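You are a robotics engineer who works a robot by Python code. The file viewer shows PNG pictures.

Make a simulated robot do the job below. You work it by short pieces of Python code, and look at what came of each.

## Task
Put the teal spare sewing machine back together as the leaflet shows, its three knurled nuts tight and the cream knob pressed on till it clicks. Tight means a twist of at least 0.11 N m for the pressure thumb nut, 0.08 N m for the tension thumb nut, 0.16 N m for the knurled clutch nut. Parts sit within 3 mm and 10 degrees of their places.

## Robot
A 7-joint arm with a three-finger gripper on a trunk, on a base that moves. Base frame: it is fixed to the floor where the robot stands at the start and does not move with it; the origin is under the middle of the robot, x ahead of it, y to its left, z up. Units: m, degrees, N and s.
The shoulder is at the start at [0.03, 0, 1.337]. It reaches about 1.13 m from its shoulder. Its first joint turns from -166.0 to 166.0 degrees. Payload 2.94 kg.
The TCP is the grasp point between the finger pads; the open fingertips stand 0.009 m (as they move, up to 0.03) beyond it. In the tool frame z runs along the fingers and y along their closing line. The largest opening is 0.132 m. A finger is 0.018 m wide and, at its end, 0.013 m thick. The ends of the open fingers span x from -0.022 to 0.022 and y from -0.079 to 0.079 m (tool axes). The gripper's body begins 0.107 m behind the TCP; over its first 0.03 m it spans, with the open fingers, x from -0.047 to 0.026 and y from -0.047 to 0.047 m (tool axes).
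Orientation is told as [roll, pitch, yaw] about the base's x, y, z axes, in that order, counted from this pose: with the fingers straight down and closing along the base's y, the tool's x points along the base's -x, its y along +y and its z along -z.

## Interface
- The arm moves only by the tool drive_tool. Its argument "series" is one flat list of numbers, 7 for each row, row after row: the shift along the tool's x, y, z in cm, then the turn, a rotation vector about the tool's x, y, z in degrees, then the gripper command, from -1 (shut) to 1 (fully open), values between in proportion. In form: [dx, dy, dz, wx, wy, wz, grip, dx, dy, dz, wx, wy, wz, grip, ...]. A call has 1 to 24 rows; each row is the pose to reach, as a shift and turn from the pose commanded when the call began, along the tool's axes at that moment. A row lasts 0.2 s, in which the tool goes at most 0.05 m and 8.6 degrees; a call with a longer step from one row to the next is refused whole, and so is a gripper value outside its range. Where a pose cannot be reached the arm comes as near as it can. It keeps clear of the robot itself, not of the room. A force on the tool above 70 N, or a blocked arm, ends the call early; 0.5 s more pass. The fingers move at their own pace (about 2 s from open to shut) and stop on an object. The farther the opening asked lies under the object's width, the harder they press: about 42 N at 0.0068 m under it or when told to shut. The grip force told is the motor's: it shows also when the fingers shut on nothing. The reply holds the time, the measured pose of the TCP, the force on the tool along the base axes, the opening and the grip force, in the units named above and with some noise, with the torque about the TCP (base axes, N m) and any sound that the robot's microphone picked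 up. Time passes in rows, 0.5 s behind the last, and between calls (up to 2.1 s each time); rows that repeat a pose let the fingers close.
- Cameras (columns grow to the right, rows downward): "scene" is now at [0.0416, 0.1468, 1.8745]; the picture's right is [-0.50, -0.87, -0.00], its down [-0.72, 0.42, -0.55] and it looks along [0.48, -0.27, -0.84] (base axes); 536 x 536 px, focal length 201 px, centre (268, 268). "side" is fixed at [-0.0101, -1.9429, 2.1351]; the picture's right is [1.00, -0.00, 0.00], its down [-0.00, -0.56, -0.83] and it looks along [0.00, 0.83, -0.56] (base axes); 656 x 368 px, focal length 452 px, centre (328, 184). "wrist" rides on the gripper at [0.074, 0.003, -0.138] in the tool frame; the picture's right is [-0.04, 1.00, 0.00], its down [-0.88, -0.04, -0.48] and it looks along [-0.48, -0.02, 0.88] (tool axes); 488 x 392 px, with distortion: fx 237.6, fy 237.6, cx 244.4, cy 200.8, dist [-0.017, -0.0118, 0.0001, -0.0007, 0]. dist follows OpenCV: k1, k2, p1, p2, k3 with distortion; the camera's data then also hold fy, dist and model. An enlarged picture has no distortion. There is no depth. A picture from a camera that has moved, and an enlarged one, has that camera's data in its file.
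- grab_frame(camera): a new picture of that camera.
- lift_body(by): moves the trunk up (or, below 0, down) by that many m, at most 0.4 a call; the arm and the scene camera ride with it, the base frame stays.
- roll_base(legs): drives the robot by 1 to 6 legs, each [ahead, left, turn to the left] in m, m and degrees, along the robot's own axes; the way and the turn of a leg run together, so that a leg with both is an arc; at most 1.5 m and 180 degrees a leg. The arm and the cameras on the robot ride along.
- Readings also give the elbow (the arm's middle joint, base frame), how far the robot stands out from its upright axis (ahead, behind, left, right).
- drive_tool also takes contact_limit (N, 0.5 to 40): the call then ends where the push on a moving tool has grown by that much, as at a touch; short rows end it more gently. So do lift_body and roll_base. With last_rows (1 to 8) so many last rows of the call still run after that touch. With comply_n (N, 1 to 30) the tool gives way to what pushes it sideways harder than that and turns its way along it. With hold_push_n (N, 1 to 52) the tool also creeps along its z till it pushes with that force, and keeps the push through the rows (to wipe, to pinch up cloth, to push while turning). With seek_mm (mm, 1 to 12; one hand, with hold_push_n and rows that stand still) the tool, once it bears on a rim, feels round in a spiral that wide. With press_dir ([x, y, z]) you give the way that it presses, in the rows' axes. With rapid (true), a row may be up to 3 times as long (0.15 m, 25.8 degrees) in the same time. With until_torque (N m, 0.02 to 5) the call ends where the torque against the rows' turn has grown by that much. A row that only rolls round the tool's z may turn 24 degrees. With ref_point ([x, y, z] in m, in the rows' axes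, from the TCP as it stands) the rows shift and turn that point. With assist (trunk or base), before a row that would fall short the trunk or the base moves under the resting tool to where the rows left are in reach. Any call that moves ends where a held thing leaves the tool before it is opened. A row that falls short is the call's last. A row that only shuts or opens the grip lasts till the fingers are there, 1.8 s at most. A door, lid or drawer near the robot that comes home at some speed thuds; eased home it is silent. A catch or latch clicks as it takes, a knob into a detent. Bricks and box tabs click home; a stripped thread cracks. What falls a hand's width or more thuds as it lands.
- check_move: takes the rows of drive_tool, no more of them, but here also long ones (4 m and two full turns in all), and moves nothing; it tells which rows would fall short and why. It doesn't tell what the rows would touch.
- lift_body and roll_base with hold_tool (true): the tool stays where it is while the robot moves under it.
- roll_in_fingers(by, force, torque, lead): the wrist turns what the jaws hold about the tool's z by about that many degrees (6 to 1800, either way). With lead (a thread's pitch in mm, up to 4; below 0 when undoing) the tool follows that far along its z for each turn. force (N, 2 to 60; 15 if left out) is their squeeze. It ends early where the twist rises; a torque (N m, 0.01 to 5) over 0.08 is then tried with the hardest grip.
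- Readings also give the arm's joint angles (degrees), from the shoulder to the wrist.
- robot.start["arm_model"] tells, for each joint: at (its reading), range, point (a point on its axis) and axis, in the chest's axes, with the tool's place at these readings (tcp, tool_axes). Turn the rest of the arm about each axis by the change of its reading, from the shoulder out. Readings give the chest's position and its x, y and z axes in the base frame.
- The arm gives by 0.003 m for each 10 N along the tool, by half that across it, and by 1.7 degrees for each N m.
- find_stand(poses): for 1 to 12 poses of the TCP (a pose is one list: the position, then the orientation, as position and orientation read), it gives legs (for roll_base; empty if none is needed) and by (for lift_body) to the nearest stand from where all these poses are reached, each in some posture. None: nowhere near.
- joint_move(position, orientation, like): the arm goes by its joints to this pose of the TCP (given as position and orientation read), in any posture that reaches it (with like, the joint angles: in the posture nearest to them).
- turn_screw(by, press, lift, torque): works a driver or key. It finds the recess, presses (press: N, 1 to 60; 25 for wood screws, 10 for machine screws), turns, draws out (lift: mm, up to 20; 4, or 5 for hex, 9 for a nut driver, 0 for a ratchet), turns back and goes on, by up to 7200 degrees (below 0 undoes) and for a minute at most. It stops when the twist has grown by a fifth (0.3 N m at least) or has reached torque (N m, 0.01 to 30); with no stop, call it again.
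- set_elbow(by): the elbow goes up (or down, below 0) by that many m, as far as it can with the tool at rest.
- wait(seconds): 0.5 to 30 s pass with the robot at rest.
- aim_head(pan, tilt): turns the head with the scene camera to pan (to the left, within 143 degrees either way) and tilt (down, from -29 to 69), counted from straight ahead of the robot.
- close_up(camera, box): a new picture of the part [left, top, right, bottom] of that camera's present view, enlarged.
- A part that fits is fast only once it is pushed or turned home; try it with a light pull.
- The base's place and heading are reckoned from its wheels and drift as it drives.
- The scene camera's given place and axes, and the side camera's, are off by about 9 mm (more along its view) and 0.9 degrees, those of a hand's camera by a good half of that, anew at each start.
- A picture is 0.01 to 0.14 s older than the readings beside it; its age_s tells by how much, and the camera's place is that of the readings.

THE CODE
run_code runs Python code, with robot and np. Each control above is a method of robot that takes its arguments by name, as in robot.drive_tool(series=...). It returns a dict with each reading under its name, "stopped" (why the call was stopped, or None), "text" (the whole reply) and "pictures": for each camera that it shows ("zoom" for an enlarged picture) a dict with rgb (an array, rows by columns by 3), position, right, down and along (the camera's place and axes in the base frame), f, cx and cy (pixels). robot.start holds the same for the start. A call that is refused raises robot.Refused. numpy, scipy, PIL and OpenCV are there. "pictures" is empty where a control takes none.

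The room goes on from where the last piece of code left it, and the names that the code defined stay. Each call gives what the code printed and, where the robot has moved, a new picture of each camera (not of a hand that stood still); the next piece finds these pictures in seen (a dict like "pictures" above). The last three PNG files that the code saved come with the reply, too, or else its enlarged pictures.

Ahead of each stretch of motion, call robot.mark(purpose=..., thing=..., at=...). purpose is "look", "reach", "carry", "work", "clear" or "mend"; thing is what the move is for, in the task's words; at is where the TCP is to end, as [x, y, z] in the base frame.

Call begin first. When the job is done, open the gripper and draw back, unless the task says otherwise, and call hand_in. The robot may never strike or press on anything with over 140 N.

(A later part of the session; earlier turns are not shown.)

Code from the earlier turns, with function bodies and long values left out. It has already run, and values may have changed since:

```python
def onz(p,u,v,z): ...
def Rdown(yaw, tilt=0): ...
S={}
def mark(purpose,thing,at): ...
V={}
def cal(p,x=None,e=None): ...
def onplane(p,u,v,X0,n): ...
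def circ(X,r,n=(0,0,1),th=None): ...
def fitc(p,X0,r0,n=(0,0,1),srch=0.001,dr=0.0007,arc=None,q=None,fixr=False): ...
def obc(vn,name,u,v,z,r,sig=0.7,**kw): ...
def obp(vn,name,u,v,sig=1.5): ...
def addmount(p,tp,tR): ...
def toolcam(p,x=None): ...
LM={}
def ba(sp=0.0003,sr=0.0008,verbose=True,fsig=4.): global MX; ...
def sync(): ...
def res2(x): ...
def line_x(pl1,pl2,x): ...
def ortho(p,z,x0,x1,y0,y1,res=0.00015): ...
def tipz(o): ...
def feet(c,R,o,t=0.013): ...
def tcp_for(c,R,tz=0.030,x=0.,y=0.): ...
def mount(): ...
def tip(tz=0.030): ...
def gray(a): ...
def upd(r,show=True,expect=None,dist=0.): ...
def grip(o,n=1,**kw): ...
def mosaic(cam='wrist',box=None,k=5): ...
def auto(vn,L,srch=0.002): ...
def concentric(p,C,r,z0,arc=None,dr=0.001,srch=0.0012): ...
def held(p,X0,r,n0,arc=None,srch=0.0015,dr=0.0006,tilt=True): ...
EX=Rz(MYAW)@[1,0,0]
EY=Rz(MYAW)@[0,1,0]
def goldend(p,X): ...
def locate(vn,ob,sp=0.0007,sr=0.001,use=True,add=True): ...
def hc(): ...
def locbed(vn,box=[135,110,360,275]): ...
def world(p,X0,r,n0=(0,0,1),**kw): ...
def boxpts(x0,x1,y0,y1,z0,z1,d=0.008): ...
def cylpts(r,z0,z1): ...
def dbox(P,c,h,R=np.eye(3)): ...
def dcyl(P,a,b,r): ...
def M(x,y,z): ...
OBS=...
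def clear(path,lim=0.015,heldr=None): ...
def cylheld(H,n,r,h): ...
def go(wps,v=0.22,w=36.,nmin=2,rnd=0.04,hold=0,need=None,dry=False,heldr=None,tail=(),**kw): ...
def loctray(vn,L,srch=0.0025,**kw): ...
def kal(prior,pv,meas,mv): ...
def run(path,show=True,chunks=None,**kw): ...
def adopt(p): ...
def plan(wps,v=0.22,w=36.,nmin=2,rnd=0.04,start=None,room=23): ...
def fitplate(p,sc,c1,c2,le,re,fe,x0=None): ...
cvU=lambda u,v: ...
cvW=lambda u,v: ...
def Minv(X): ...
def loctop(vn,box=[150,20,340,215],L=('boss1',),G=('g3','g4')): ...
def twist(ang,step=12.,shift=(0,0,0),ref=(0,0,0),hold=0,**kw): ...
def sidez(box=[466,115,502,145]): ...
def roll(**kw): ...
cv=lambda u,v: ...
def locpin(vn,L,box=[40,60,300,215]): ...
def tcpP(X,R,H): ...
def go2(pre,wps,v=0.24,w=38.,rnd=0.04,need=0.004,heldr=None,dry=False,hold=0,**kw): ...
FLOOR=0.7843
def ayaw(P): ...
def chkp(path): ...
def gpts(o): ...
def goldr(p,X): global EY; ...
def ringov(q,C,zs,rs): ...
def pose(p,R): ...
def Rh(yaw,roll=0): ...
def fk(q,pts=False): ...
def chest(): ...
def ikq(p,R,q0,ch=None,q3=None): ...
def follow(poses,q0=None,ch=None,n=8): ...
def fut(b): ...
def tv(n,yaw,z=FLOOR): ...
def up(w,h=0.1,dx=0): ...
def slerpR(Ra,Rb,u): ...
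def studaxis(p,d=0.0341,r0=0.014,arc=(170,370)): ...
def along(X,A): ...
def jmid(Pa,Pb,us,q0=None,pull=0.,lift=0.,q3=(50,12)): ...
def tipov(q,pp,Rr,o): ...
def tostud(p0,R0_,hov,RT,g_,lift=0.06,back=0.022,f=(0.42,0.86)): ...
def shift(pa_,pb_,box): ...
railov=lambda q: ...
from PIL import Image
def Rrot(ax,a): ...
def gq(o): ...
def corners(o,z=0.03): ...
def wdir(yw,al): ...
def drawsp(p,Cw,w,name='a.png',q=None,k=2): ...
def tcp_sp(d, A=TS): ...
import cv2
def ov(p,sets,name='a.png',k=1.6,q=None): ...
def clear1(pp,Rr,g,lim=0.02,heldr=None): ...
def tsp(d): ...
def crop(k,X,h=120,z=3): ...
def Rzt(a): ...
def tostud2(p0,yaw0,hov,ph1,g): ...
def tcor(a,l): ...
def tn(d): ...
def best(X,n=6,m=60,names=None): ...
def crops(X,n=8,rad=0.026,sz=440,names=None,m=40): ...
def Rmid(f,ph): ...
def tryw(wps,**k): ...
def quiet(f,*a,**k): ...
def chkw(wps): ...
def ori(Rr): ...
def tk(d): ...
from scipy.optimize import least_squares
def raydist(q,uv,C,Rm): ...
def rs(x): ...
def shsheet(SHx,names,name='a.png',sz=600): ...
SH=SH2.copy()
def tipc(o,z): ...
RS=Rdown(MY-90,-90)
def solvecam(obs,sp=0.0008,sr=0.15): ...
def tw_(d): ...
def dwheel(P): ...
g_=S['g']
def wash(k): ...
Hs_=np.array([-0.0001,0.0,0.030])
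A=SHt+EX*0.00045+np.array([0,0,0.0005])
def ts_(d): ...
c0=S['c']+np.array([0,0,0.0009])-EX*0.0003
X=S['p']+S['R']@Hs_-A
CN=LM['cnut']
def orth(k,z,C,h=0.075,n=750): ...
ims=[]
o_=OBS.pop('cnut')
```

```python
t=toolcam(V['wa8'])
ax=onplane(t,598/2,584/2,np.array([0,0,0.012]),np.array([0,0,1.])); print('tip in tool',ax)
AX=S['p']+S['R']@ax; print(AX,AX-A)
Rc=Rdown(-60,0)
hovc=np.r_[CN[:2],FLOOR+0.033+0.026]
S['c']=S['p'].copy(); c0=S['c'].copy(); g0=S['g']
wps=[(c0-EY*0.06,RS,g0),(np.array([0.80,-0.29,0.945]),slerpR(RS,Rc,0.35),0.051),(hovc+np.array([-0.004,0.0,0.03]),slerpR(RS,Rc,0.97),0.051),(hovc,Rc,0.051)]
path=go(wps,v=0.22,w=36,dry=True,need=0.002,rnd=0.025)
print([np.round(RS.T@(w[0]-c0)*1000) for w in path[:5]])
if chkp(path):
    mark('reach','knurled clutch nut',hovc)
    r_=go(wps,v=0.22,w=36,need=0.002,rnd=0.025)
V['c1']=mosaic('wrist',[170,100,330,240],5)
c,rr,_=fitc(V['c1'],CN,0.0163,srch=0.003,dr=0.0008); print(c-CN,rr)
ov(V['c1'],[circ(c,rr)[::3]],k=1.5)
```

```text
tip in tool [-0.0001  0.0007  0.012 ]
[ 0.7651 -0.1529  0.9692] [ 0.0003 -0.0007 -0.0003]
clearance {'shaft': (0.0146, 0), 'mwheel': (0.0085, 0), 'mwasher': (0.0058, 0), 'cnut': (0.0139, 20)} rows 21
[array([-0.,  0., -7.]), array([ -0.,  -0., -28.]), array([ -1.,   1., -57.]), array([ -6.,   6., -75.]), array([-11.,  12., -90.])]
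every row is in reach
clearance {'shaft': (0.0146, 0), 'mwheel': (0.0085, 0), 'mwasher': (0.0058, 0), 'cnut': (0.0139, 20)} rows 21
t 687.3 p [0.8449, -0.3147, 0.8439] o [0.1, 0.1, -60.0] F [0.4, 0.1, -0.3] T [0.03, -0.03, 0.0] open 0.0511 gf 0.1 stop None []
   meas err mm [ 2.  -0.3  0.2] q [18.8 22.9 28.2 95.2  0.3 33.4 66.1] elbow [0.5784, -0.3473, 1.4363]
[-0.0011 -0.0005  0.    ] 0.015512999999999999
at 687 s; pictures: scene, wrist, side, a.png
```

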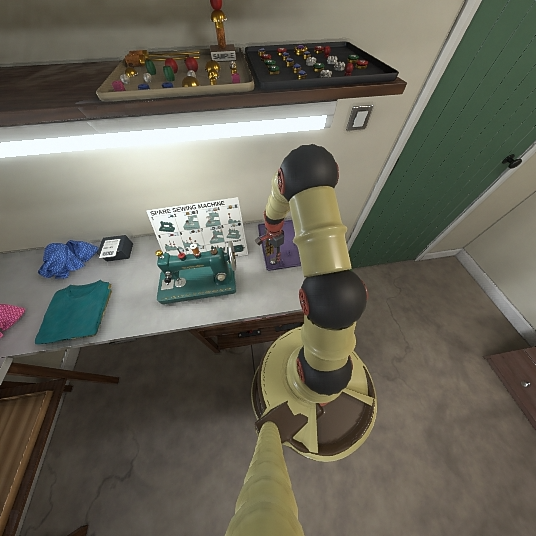

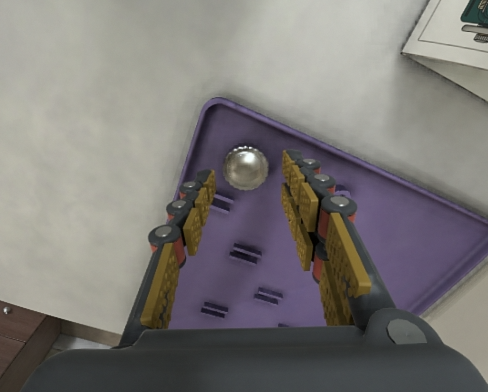

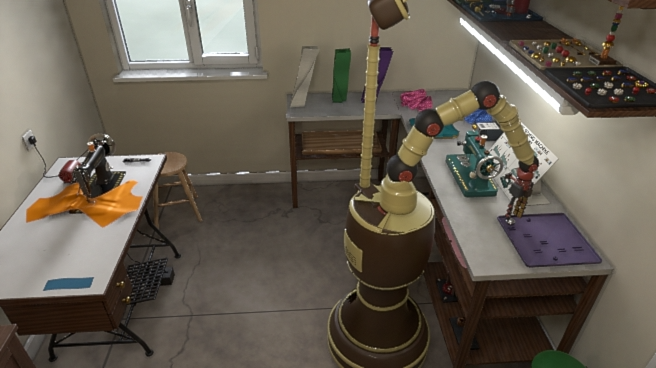

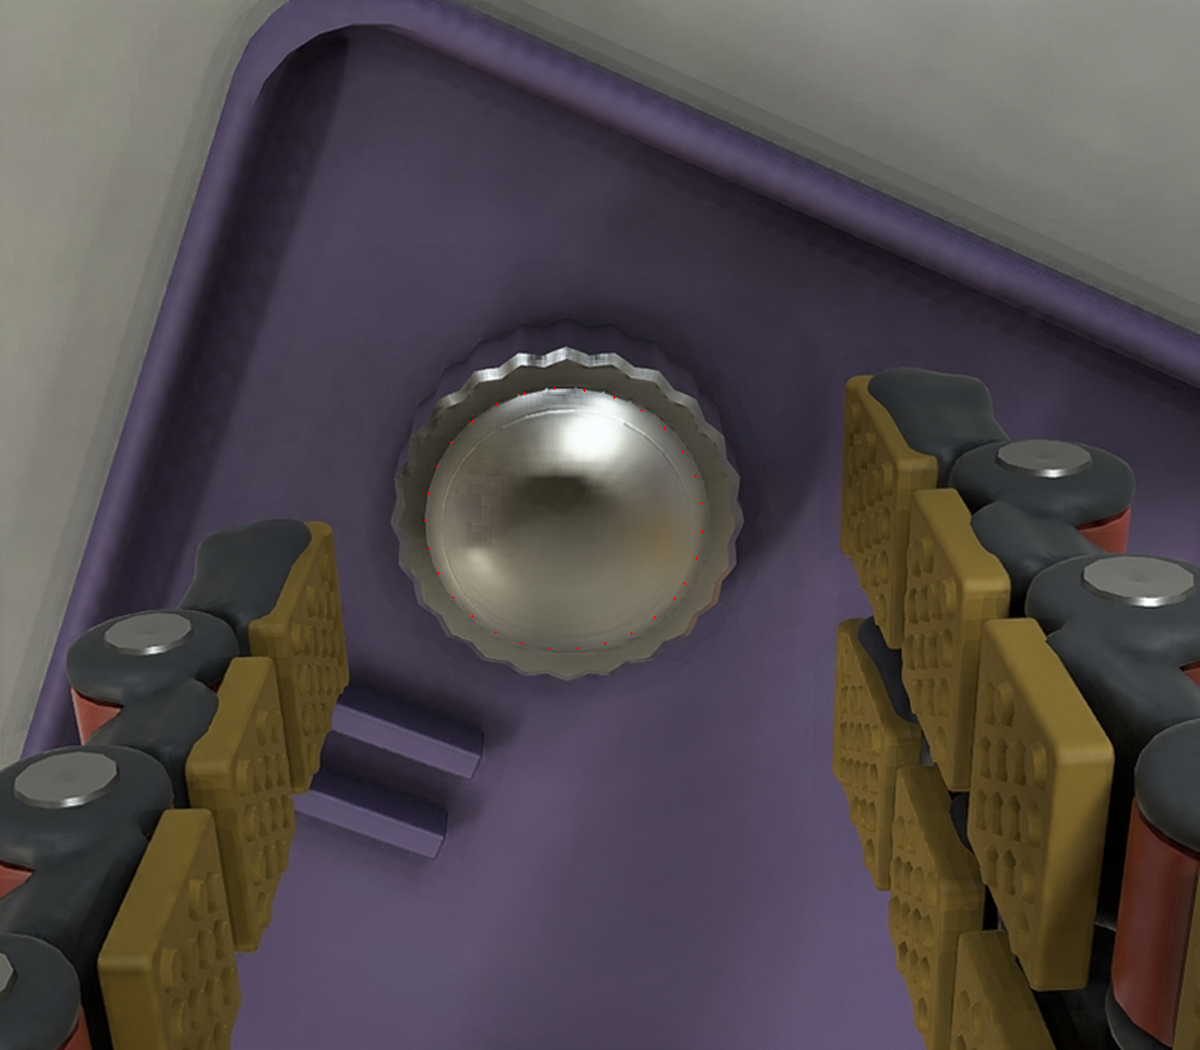

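```python
q=cal(V['c1']); C=onz(q,567.5/1.5,517/1.5,CN[2]-0.0005); print(C-CN)
OBS.pop('cnut')
pgc=np.r_[C[:2],FLOOR+0.0328]-Rc[:,1]*0.0002
mark('reach','knurled clutch nut',pgc)
g0=S['g']; dp=S['c']-S['p']
path=[(np.r_[S['c'][:2]*0.4+pgc[:2]*0.6,0.8405],Rc,g0)]+[(np.r_[pgc[:2]+dp[:2],z],Rc,g0) for z in (0.835,0.829,0.8235,0.8195,pgc[2])]
r_=run(path,contact_limit=4)
V['c2']=mosaic('wrist',[185,125,315,235],5)
t=toolcam(V['c2']); zt=S['p'][2]-CN[2]
ov(V['c2'],[circ(np.array([0,0,zt]),0.0158)[::3],circ(np.array([0,0,zt+0.001]),0.020)[::3]],q=t,k=1.8); print(zt,S['p'],S['c'])
```

```text
[-0.0009  0.0002 -0.0005]
t 688.9 p [0.8419, -0.3148, 0.8172] o [0.1, 0.1, -60.0] F [0.9, -0.2, -0.4] T [0.0, 0.02, 0.01] open 0.0511 gf 0.1 stop None []
   meas err mm [ 0.2 -0.1  0.1] q [18.8 24.8 29.5 94.8  0.4 30.6 66.1] elbow [0.5888, -0.3444, 1.4221]
0.01924584744245139 [ 0.8417 -0.3152  0.8172] [ 0.8417 -0.3152  0.8172]
at 689 s; pictures: scene, wrist, side, a.png
```

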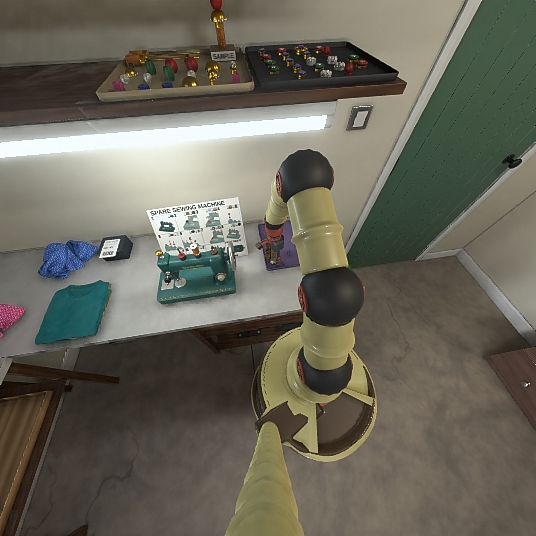

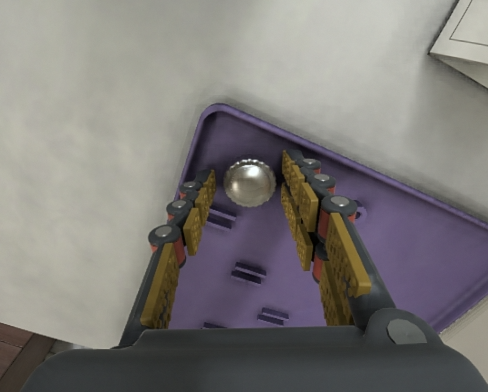

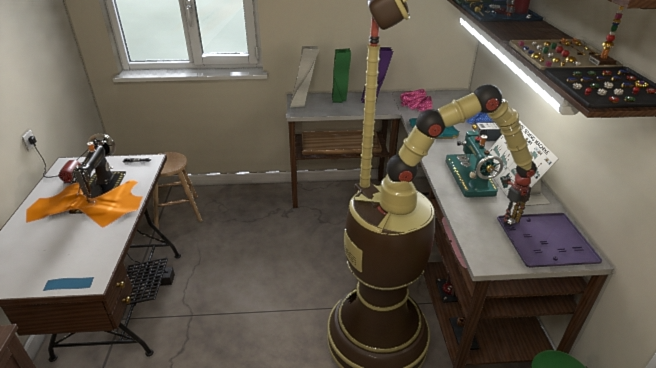

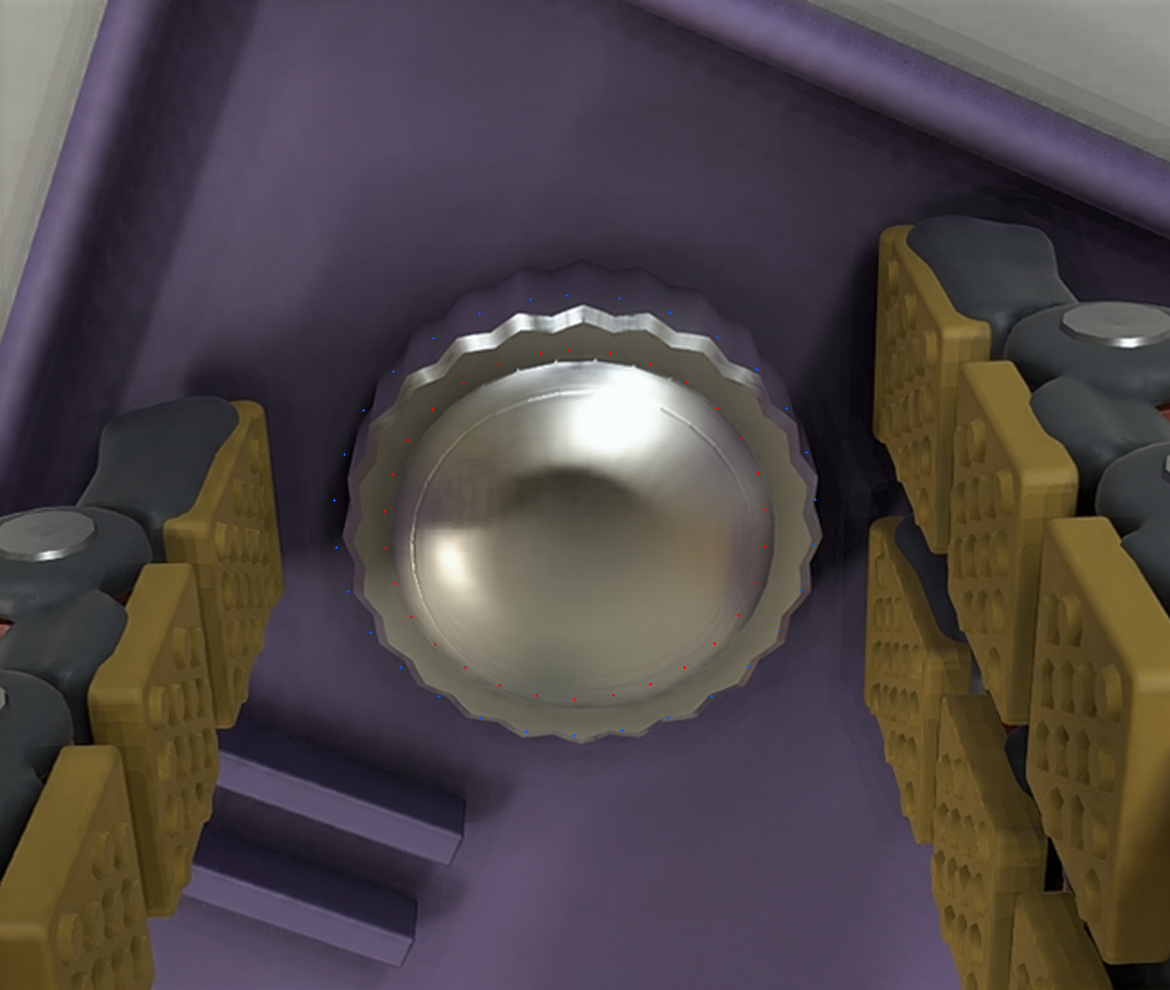

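```python
pc=S['c']+Rc@np.array([-0.0008,0.0006,0]); gC=gq(0.0335)
r_=run([(pc,Rc,g0)]+[(pc,Rc,gC)]*5)
V['c3']=mosaic('wrist',[185,125,315,235],5)
t=toolcam(V['c3']); zt=S['p'][2]-CN[2]
res=fitc(t,np.array([0,0.0002,zt]),0.0158,srch=0.0012,dr=0.0002,q=t); print(res,zt,S['p'][2]-FLOOR)
ov(V['c3'],[circ(np.array([0,0.0002,zt]),0.0158)[::3],circ(np.array([0,0.0002,zt+0.001]),0.020)[::3],circ(np.array([0,0.0002,S['p'][2]-FLOOR-0.001]),0.020)[::3]],q=t,k=1.8)
```

```text
t 690.9 p [0.8428, -0.3159, 0.8175] o [0.0, -0.2, -59.7] F [0.1, 0.0, 1.2] T [0.0, 0.01, 0.02] open 0.0394 gf 24.4 stop None ['mean force: [-0.57, -0.26, 1.82]']
   meas err mm [ 0.5 -0.   0.3] q [18.6 24.9 29.4 94.5 -0.2 30.8 66.4] elbow [0.5892, -0.3454, 1.4253]
(array([ 0.0004, -0.0001,  0.0194]), np.float64(0.015498800000000002), array([317.9363, 292.3799])) 0.019442498842380918 0.033089504163659855
at 691 s; pictures: scene, wrist, side, a.png
```

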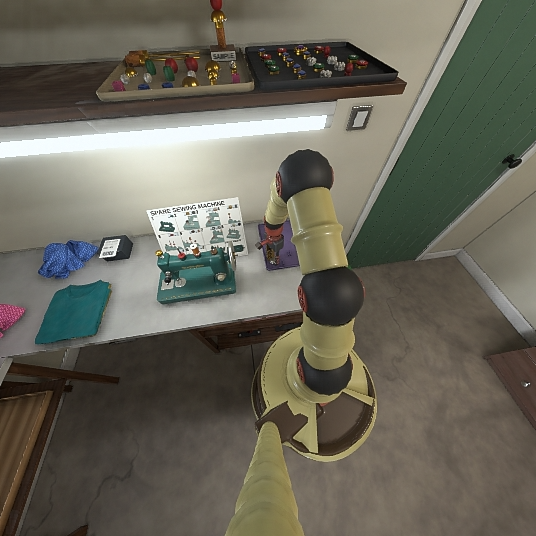

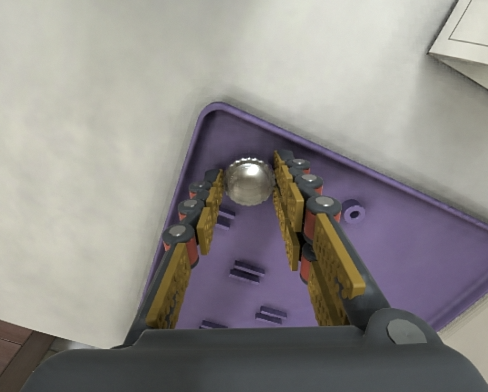

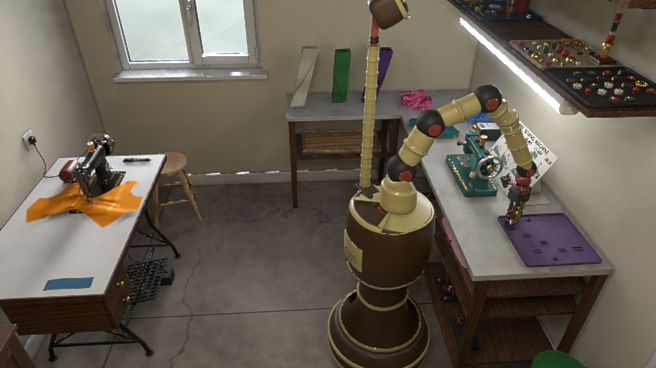

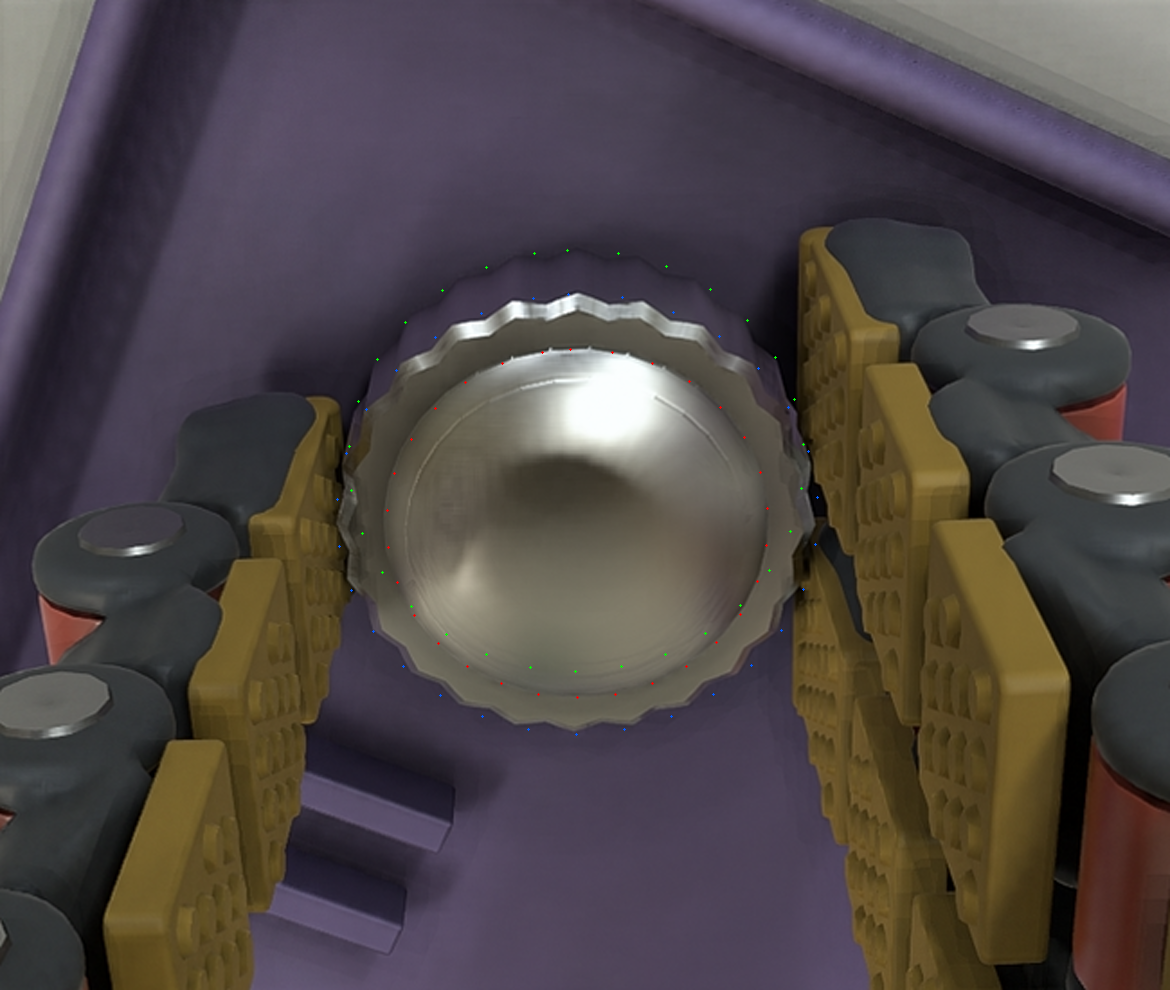

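```python
g_=S['g']; Hcn=np.array([0.00015,0.00015,0.0331])
AX=np.array([0.7650,-0.1525,0.9690])
RC=RS@Rzt(-35)
for a in range(-40,200,30):
    Rr=RS@Rzt(a); print(a,end=' '); clear1(AX+EY*0.014-Rr@Hcn,Rr,0.052,0.04)
hov=AX-EY*0.016-RC@Hcn
HC=np.vstack([circ(Hcn,0.02)[::6],circ(Hcn-[0,0,0.013],0.02)[::6]])
wps=[(S['c']+np.array([-0.004,0.0,0.045]),slerpR(Rc,RC,0.04),g_),(np.array([0.785,-0.275,0.955]),slerpR(Rc,RC,0.85),g_),(hov-EY*0.025,RC,g_),(hov,RC,g_)]
follow([(w[0],w[1]) for w in wps])
path=go(wps,v=0.2,w=34,dry=True,need=0.002,heldr=HC)
print(chkp(path))
```

```text
-40 clearance {'shaft': (0.0177, 0), 'sboss': (0.033, 0), 'mwheel': (0.0112, 0), 'mwasher': (0.0096, 0)} rows 1
-10 clearance {'shaft': (0.0179, 0), 'sboss': (0.0331, 0), 'mwheel': (0.0109, 0), 'mwasher': (0.0098, 0)} rows 1
20 clearance {'shaft': (0.0183, 0), 'sboss': (0.0332, 0), 'mwheel': (0.0106, 0), 'mwasher': (0.0101, 0)} rows 1
50 clearance {'shaft': (0.0182, 0), 'sboss': (0.0332, 0), 'mwheel': (0.0104, 0), 'mwasher': (0.0101, 0)} rows 1
80 clearance {'shaft': (0.0179, 0), 'sboss': (0.0331, 0), 'mwheel': (0.0103, 0), 'mwasher': (0.0097, 0)} rows 1
110 clearance {'shaft': (0.0177, 0), 'sboss': (0.033, 0), 'mwheel': (0.0103, 0), 'mwasher': (0.0096, 0)} rows 1
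140 clearance {'shaft': (0.0178, 0), 'sboss': (0.033, 0), 'mwheel': (0.0104, 0), 'mwasher': (0.0096, 0)} rows 1
170 clearance {'shaft': (0.0181, 0), 'sboss': (0.0331, 0), 'mwheel': (0.0104, 0), 'mwasher': (0.0099, 0)} rows 1
[ 0.839 -0.316  0.862] [21. 21. 28. 96.  7. 35. 59.] 0.0
[ 0.785 -0.275  0.955] [ 43.  30.  32.  94.  66.  85. -13.] 0.0
[ 0.77  -0.226  0.969] [ 39.  34.  34.  95.  73.  95. -19.] 0.0
[ 0.768 -0.201  0.969] [ 36.  33.  35.  96.  76.  94. -19.] 0.0
clearance {'bench': (0.0082, 0), 'tray': (0.0029, 0), 'rimF': (0.0097, 0)} rows 21
every row is in reach
True
at 691 s; pictures: scene, wrist, side
```

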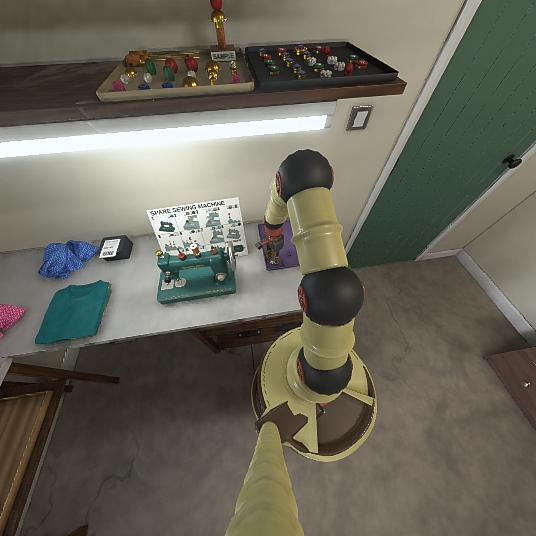

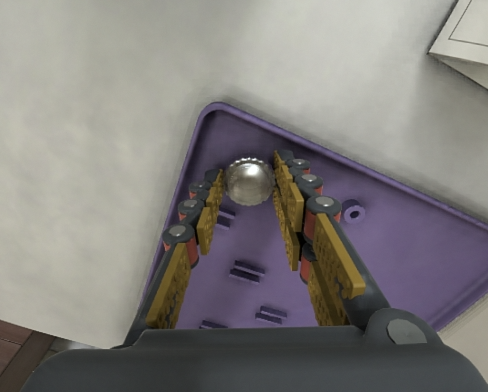

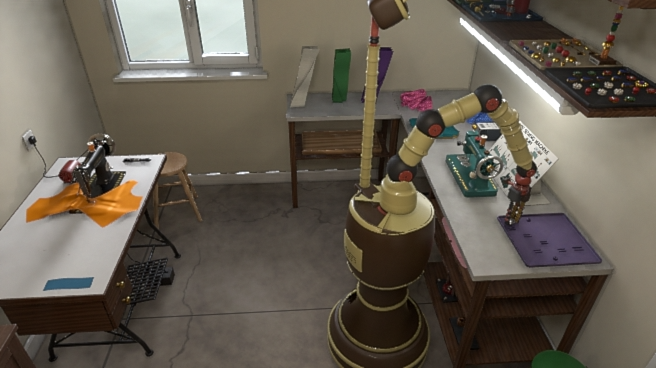

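```python
mark('carry','knurled clutch nut',hov)
r_=go(wps,v=0.2,w=34,need=0.002,heldr=HC)
V['c4']=mosaic('wrist',[170,85,330,230],5)
p=V['c4']; t=toolcam(p)
# washer front face: 13 mm along, hanging 0.55 mm low
Wf=AX+EY*0.0134-np.array([0,0,0.00055])
cw,rw,_=fitc(p,Wf,0.0168,EY,srch=0.002,dr=0.0002,arc=(195,345)); d=cw-Wf; print('washer off',np.round([d@EX*1000,d[2]*1000],2),rw)
X=S['p']+S['R']@Hcn-AX; print('nut',np.round([X@EY*1000,X@EX*1000,X[2]*1000],2))
Wp=AX+EY*0.0305-np.array([0,0,0.0005])
ov(p,[circ(Wf,0.0168,EY)[::2],circ(Wp,0.0302,EY)[::2],circ(AX+EY*0.023-np.array([0,0,0.0005]),0.0488,EY)],k=1.5)
```

```text
clearance {'bench': (0.0082, 0), 'tray': (0.0029, 0), 'rimF': (0.0097, 0)} rows 21
t 695.2 p [0.7674, -0.2017, 0.9711] o [89.9, 54.9, 3.9] F [0.7, 0.2, -0.1] T [-0.03, 0.01, 0.0] open 0.0394 gf 25.0 stop None []
   meas err mm [-0.9  0.3  1. ] q [ 35.6  29.4  40.6  92.4  76.1  94.3 -18.3] elbow [0.6207, -0.4377, 1.3522]
washer off [-0.42  0.8 ] 0.017100166666666666
nut [-15.6   -0.89   0.95]
at 695 s; pictures: scene, wrist, side, a.png
```

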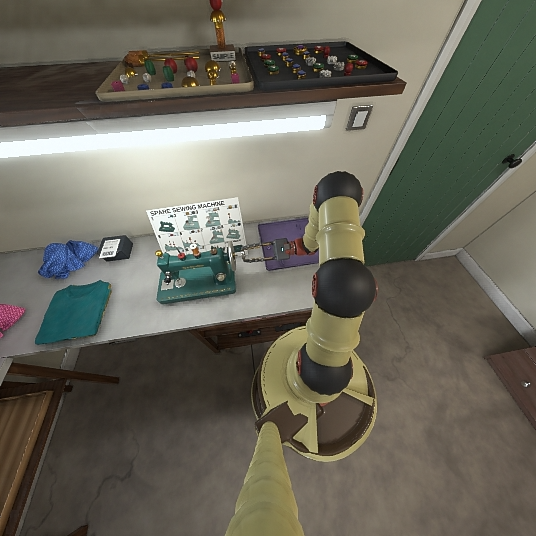

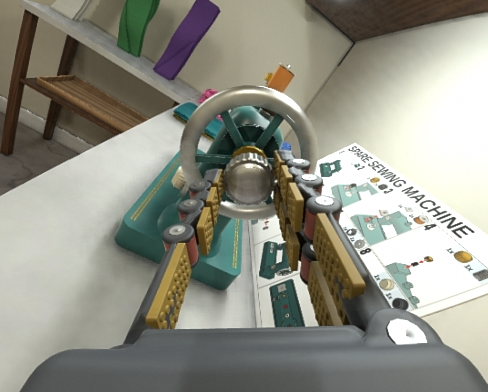

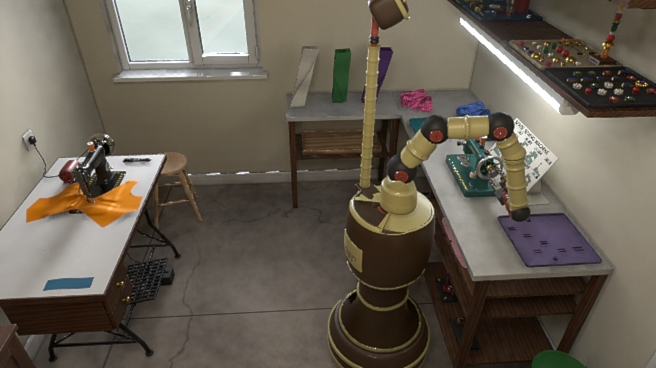

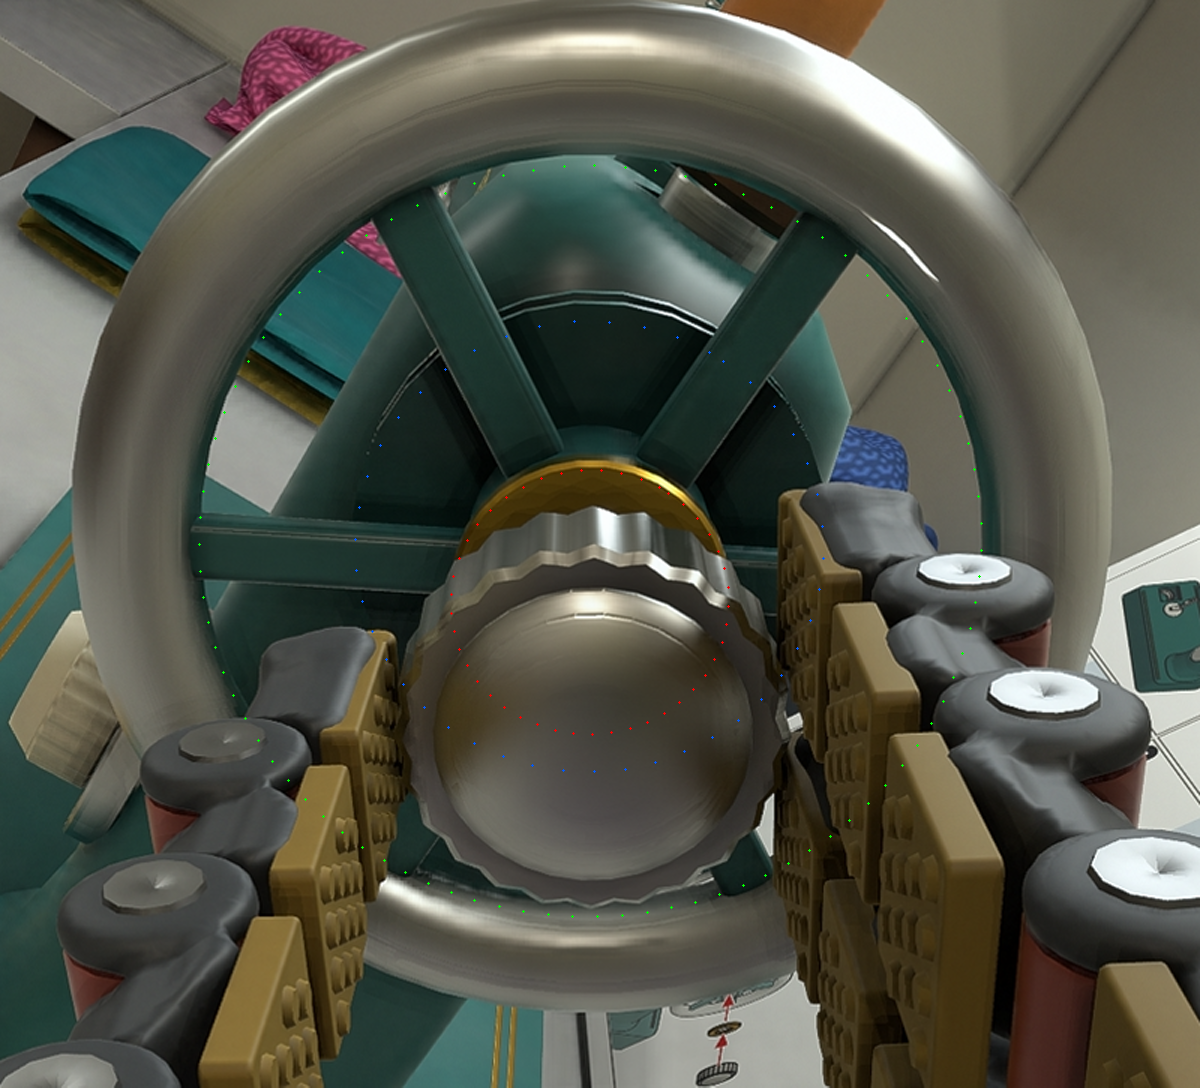

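```python
c0=S['c']+RC@np.array([-0.0007,0.00015,0])
def tc_(d): return c0+EY*(d+0.0156)
mark('carry','knurled clutch nut',tc_(0.008))
r_=run([(tc_(d),RC,g_) for d in (-0.012,-0.008,-0.005,-0.003,-0.001,0.001,0.003,0.005,0.007,0.009,0.011)],contact_limit=4)
X=S['p']+S['R']@Hcn-AX; print('nut',np.round([X@EY*1000,X@EX*1000,X[2]*1000],2))
V['c5']=mosaic('wrist',[185,120,315,235],5)
Image.fromarray(V['c5']['rgb']).resize((1170,1035),Image.LANCZOS).save('a.png')
```

```text
t 697.3 p [0.767, -0.1851, 0.9687] o [89.9, 55.0, 4.0] F [0.1, 0.1, -0.7] T [-0.06, 0.02, 0.02] open 0.0394 gf 24.6 stop stopped in row 8: the force on the tool changed by as much as was asked; the commanded pose now lies on the row's line, as far along as the tool got ["stopped in row 8: the force on the tool changed by as much as was asked; the commanded pose now lies on the row's line, as far along as the tool got"]
   meas err mm [  1.  -10.   -0.3] q [ 33.8  29.2  40.8  92.7  77.9  93.7 -18.4] elbow [0.6193, -0.4263, 1.3569]
nut [ 0.89  0.07 -0.07]
at 697 s; pictures: scene, wrist, side, a.png
```

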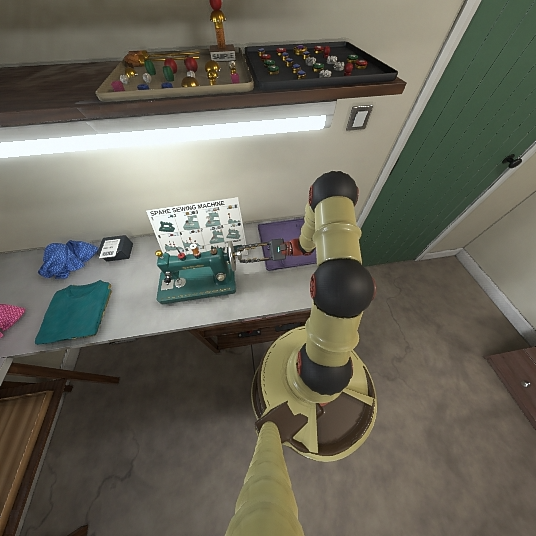

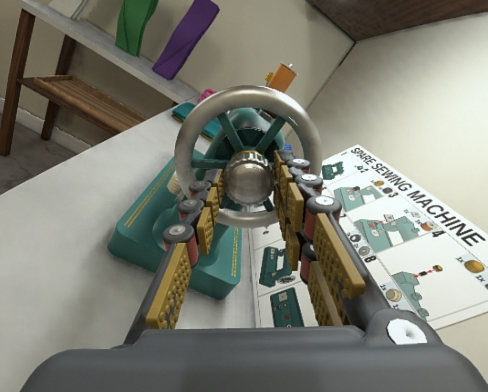

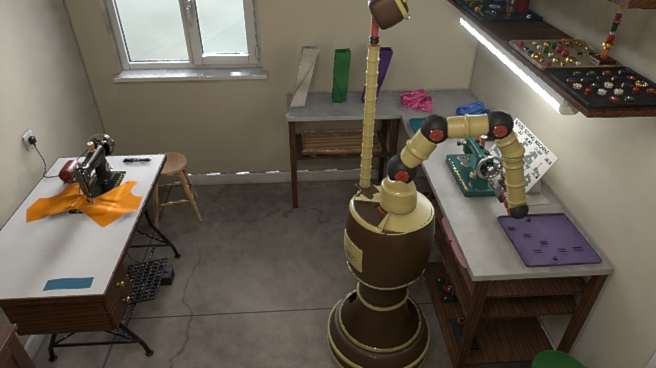

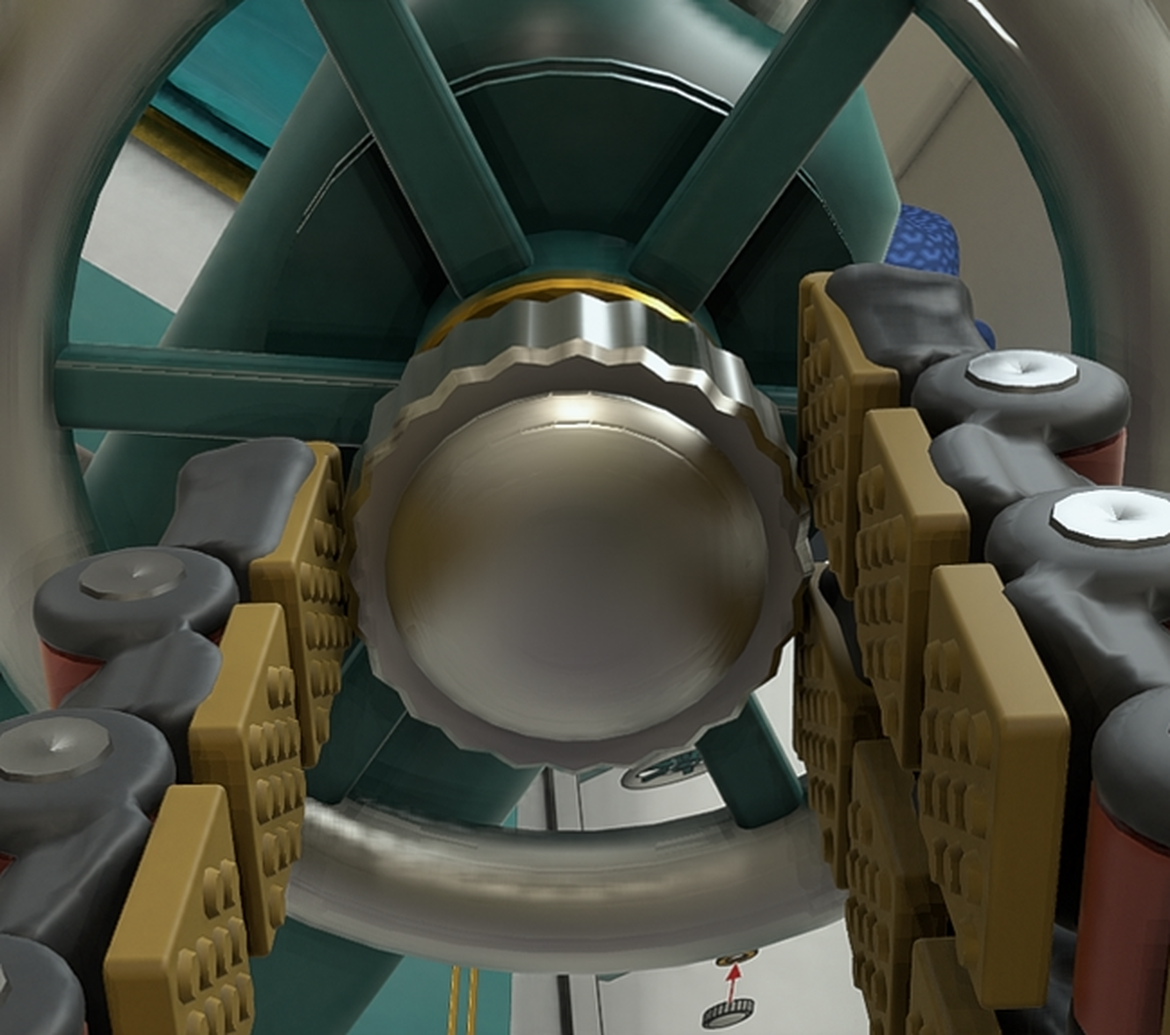

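```python
def cfit(t,uvs,z,r=None,k=1.0):
    P=np.array([onplane(t,u/k,v/k,np.array([0,0,z]),np.array([0,0,1.]))[:2] for u,v in uvs])*1000
    if r is None: s=least_squares(lambda x:np.linalg.norm(P-x[:2],axis=1)-x[2],[0,0,20]); return np.round(s.x,2),np.round(s.fun,2)
    s=least_squares(lambda x:np.linalg.norm(P-x,axis=1)-r*1000,[0,0]); return np.round(s.x,2),np.round(s.fun,2)
V['c6']=mosaic('wrist',[200,115,300,175],6)
Image.fromarray(V['c6']['rgb']).resize((1500,900),Image.LANCZOS).save('a.png')
t5=toolcam(V['c5']); t8=toolcam(V['wa8'])
pul8=[(272,228),(345,145),(440,80),(530,56),(650,53),(760,88),(850,150),(900,205)]
for z in (0.050,0.052,0.054): print('wa8 pulley',z,cfit(t8,pul8,z,None,2.0))
print('wa8 washer',fitc(t8,np.array([-0.001,0.0006,0.0266]),0.0168,srch=0.001,dr=0.0001,q=t8)[:2])
for z in (0.0455,0.0465): print('washer',z,cfit(t5,[(428,341),(500,296),(580,279),(640,290),(690,316)],z,0.0168,1.8))
for z in (0.070,0.072): print('pulley',z,cfit(t5,[(297,232),(370,135),(455,95),(590,76),(725,113),(800,178),(850,250)],z,None,1.8))
```

```text
wa8 pulley 0.05 (array([-2.51,  0.46, 31.45]), array([ 0.07, -0.19,  0.15, -0.05,  0.08, -0.04, -0.09,  0.07]))
wa8 pulley 0.052 (array([-3.31,  0.45, 31.78]), array([ 0.07, -0.19,  0.15, -0.05,  0.08, -0.05, -0.09,  0.07]))
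wa8 pulley 0.054 (array([-4.1 ,  0.44, 32.11]), array([ 0.07, -0.19,  0.16, -0.05,  0.08, -0.05, -0.09,  0.07]))
wa8 washer (array([-0.0013,  0.0006,  0.0266]), np.float64(0.017081666666666665))
washer 0.0455 (array([0.53, 0.02]), array([ 0.31, -0.3 , -0.08,  0.01,  0.19]))
washer 0.0465 (array([0.24, 0.  ]), array([ 0.33, -0.31, -0.1 ,  0.01,  0.21]))
pulley 0.07 (array([-1.6 , -0.53, 31.84]), array([-0.25,  0.5 , -0.14, -0.2 ,  0.14, -0.17,  0.13]))
pulley 0.072 (array([-2.31, -0.55, 32.14]), array([-0.26,  0.51, -0.14, -0.21,  0.14, -0.18,  0.13]))
at 697 s; pictures: a.png
```

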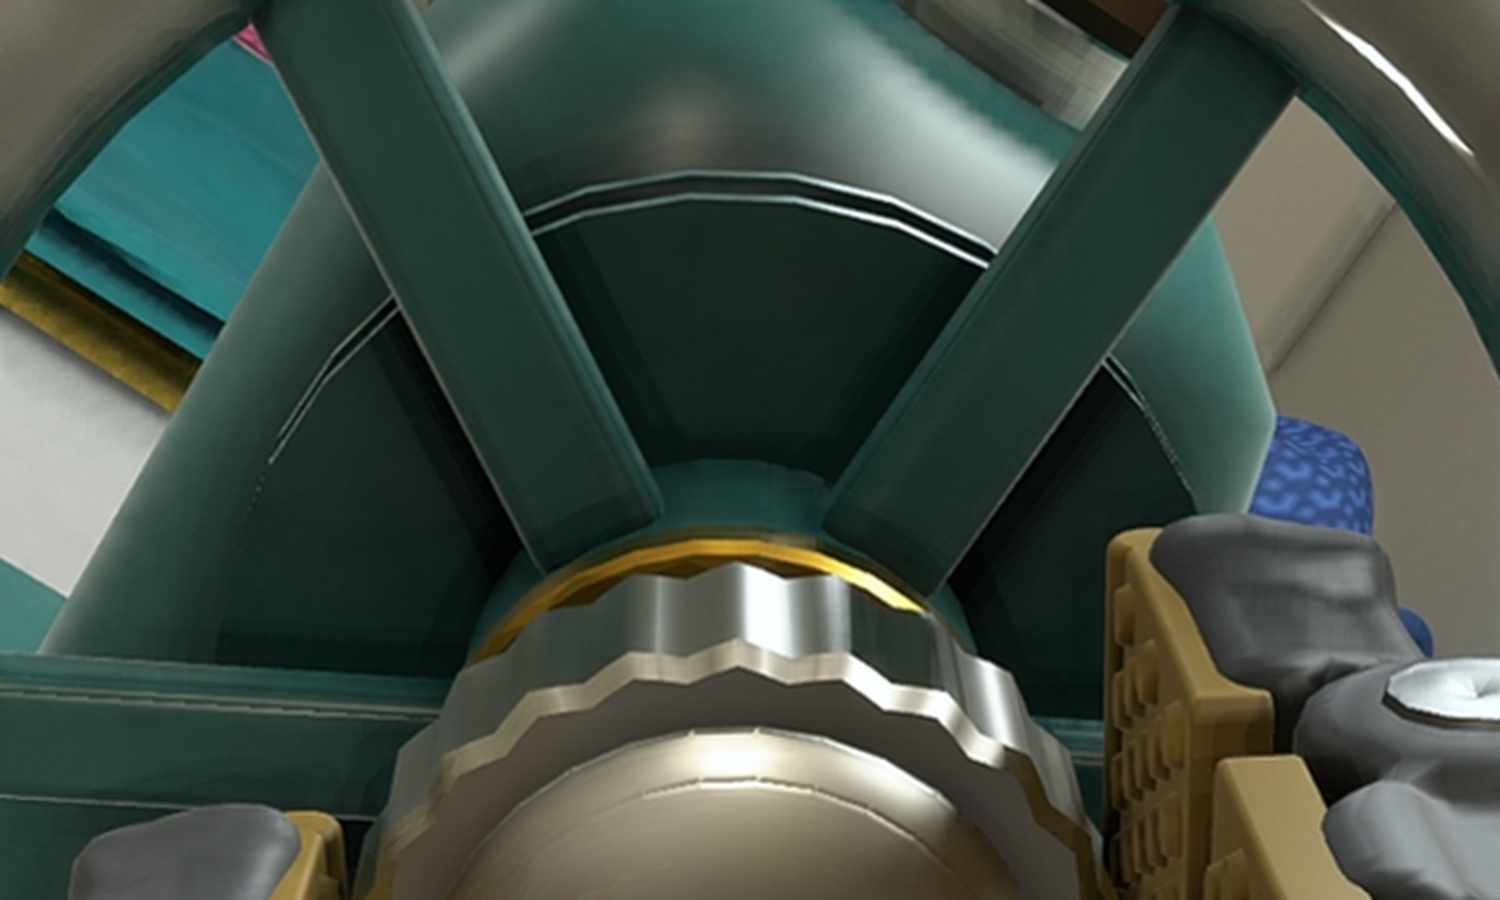

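```python
c0=S['c']+RC@np.array([0.0006,0.0,0])
d0=(S['p']+S['R']@Hcn-AX)@EY
def tc_(d): return c0+EY*(d-d0)
mark('carry','knurled clutch nut',tc_(0.008))
r_=run([(tc_(d),RC,g_) for d in (0.0008,0.002,0.0035,0.005,0.0065,0.008,0.0095,0.011)],contact_limit=7)
X=S['p']+S['R']@Hcn-AX; print('nut',np.round([X@EY*1000,X@EX*1000,X[2]*1000],2))
V['c7']=mosaic('wrist',[185,120,315,235],5)
Image.fromarray(V['c7']['rgb']).resize((1170,1035),Image.LANCZOS).save('a.png')
```

```text
t 699.1 p [0.7669, -0.1777, 0.9702] o [89.9, 55.0, 4.0] F [0.4, -6.1, -2.8] T [-0.02, 0.0, 0.02] open 0.0394 gf 24.2 stop None []
   meas err mm [ 0.9 -3.4  0.9] q [ 32.9  28.9  41.   93.1  78.7  93.3 -18.6] elbow [0.6199, -0.421, 1.3578]
nut [7.53 0.43 1.28]
at 699 s; pictures: scene, wrist, side, a.png
```

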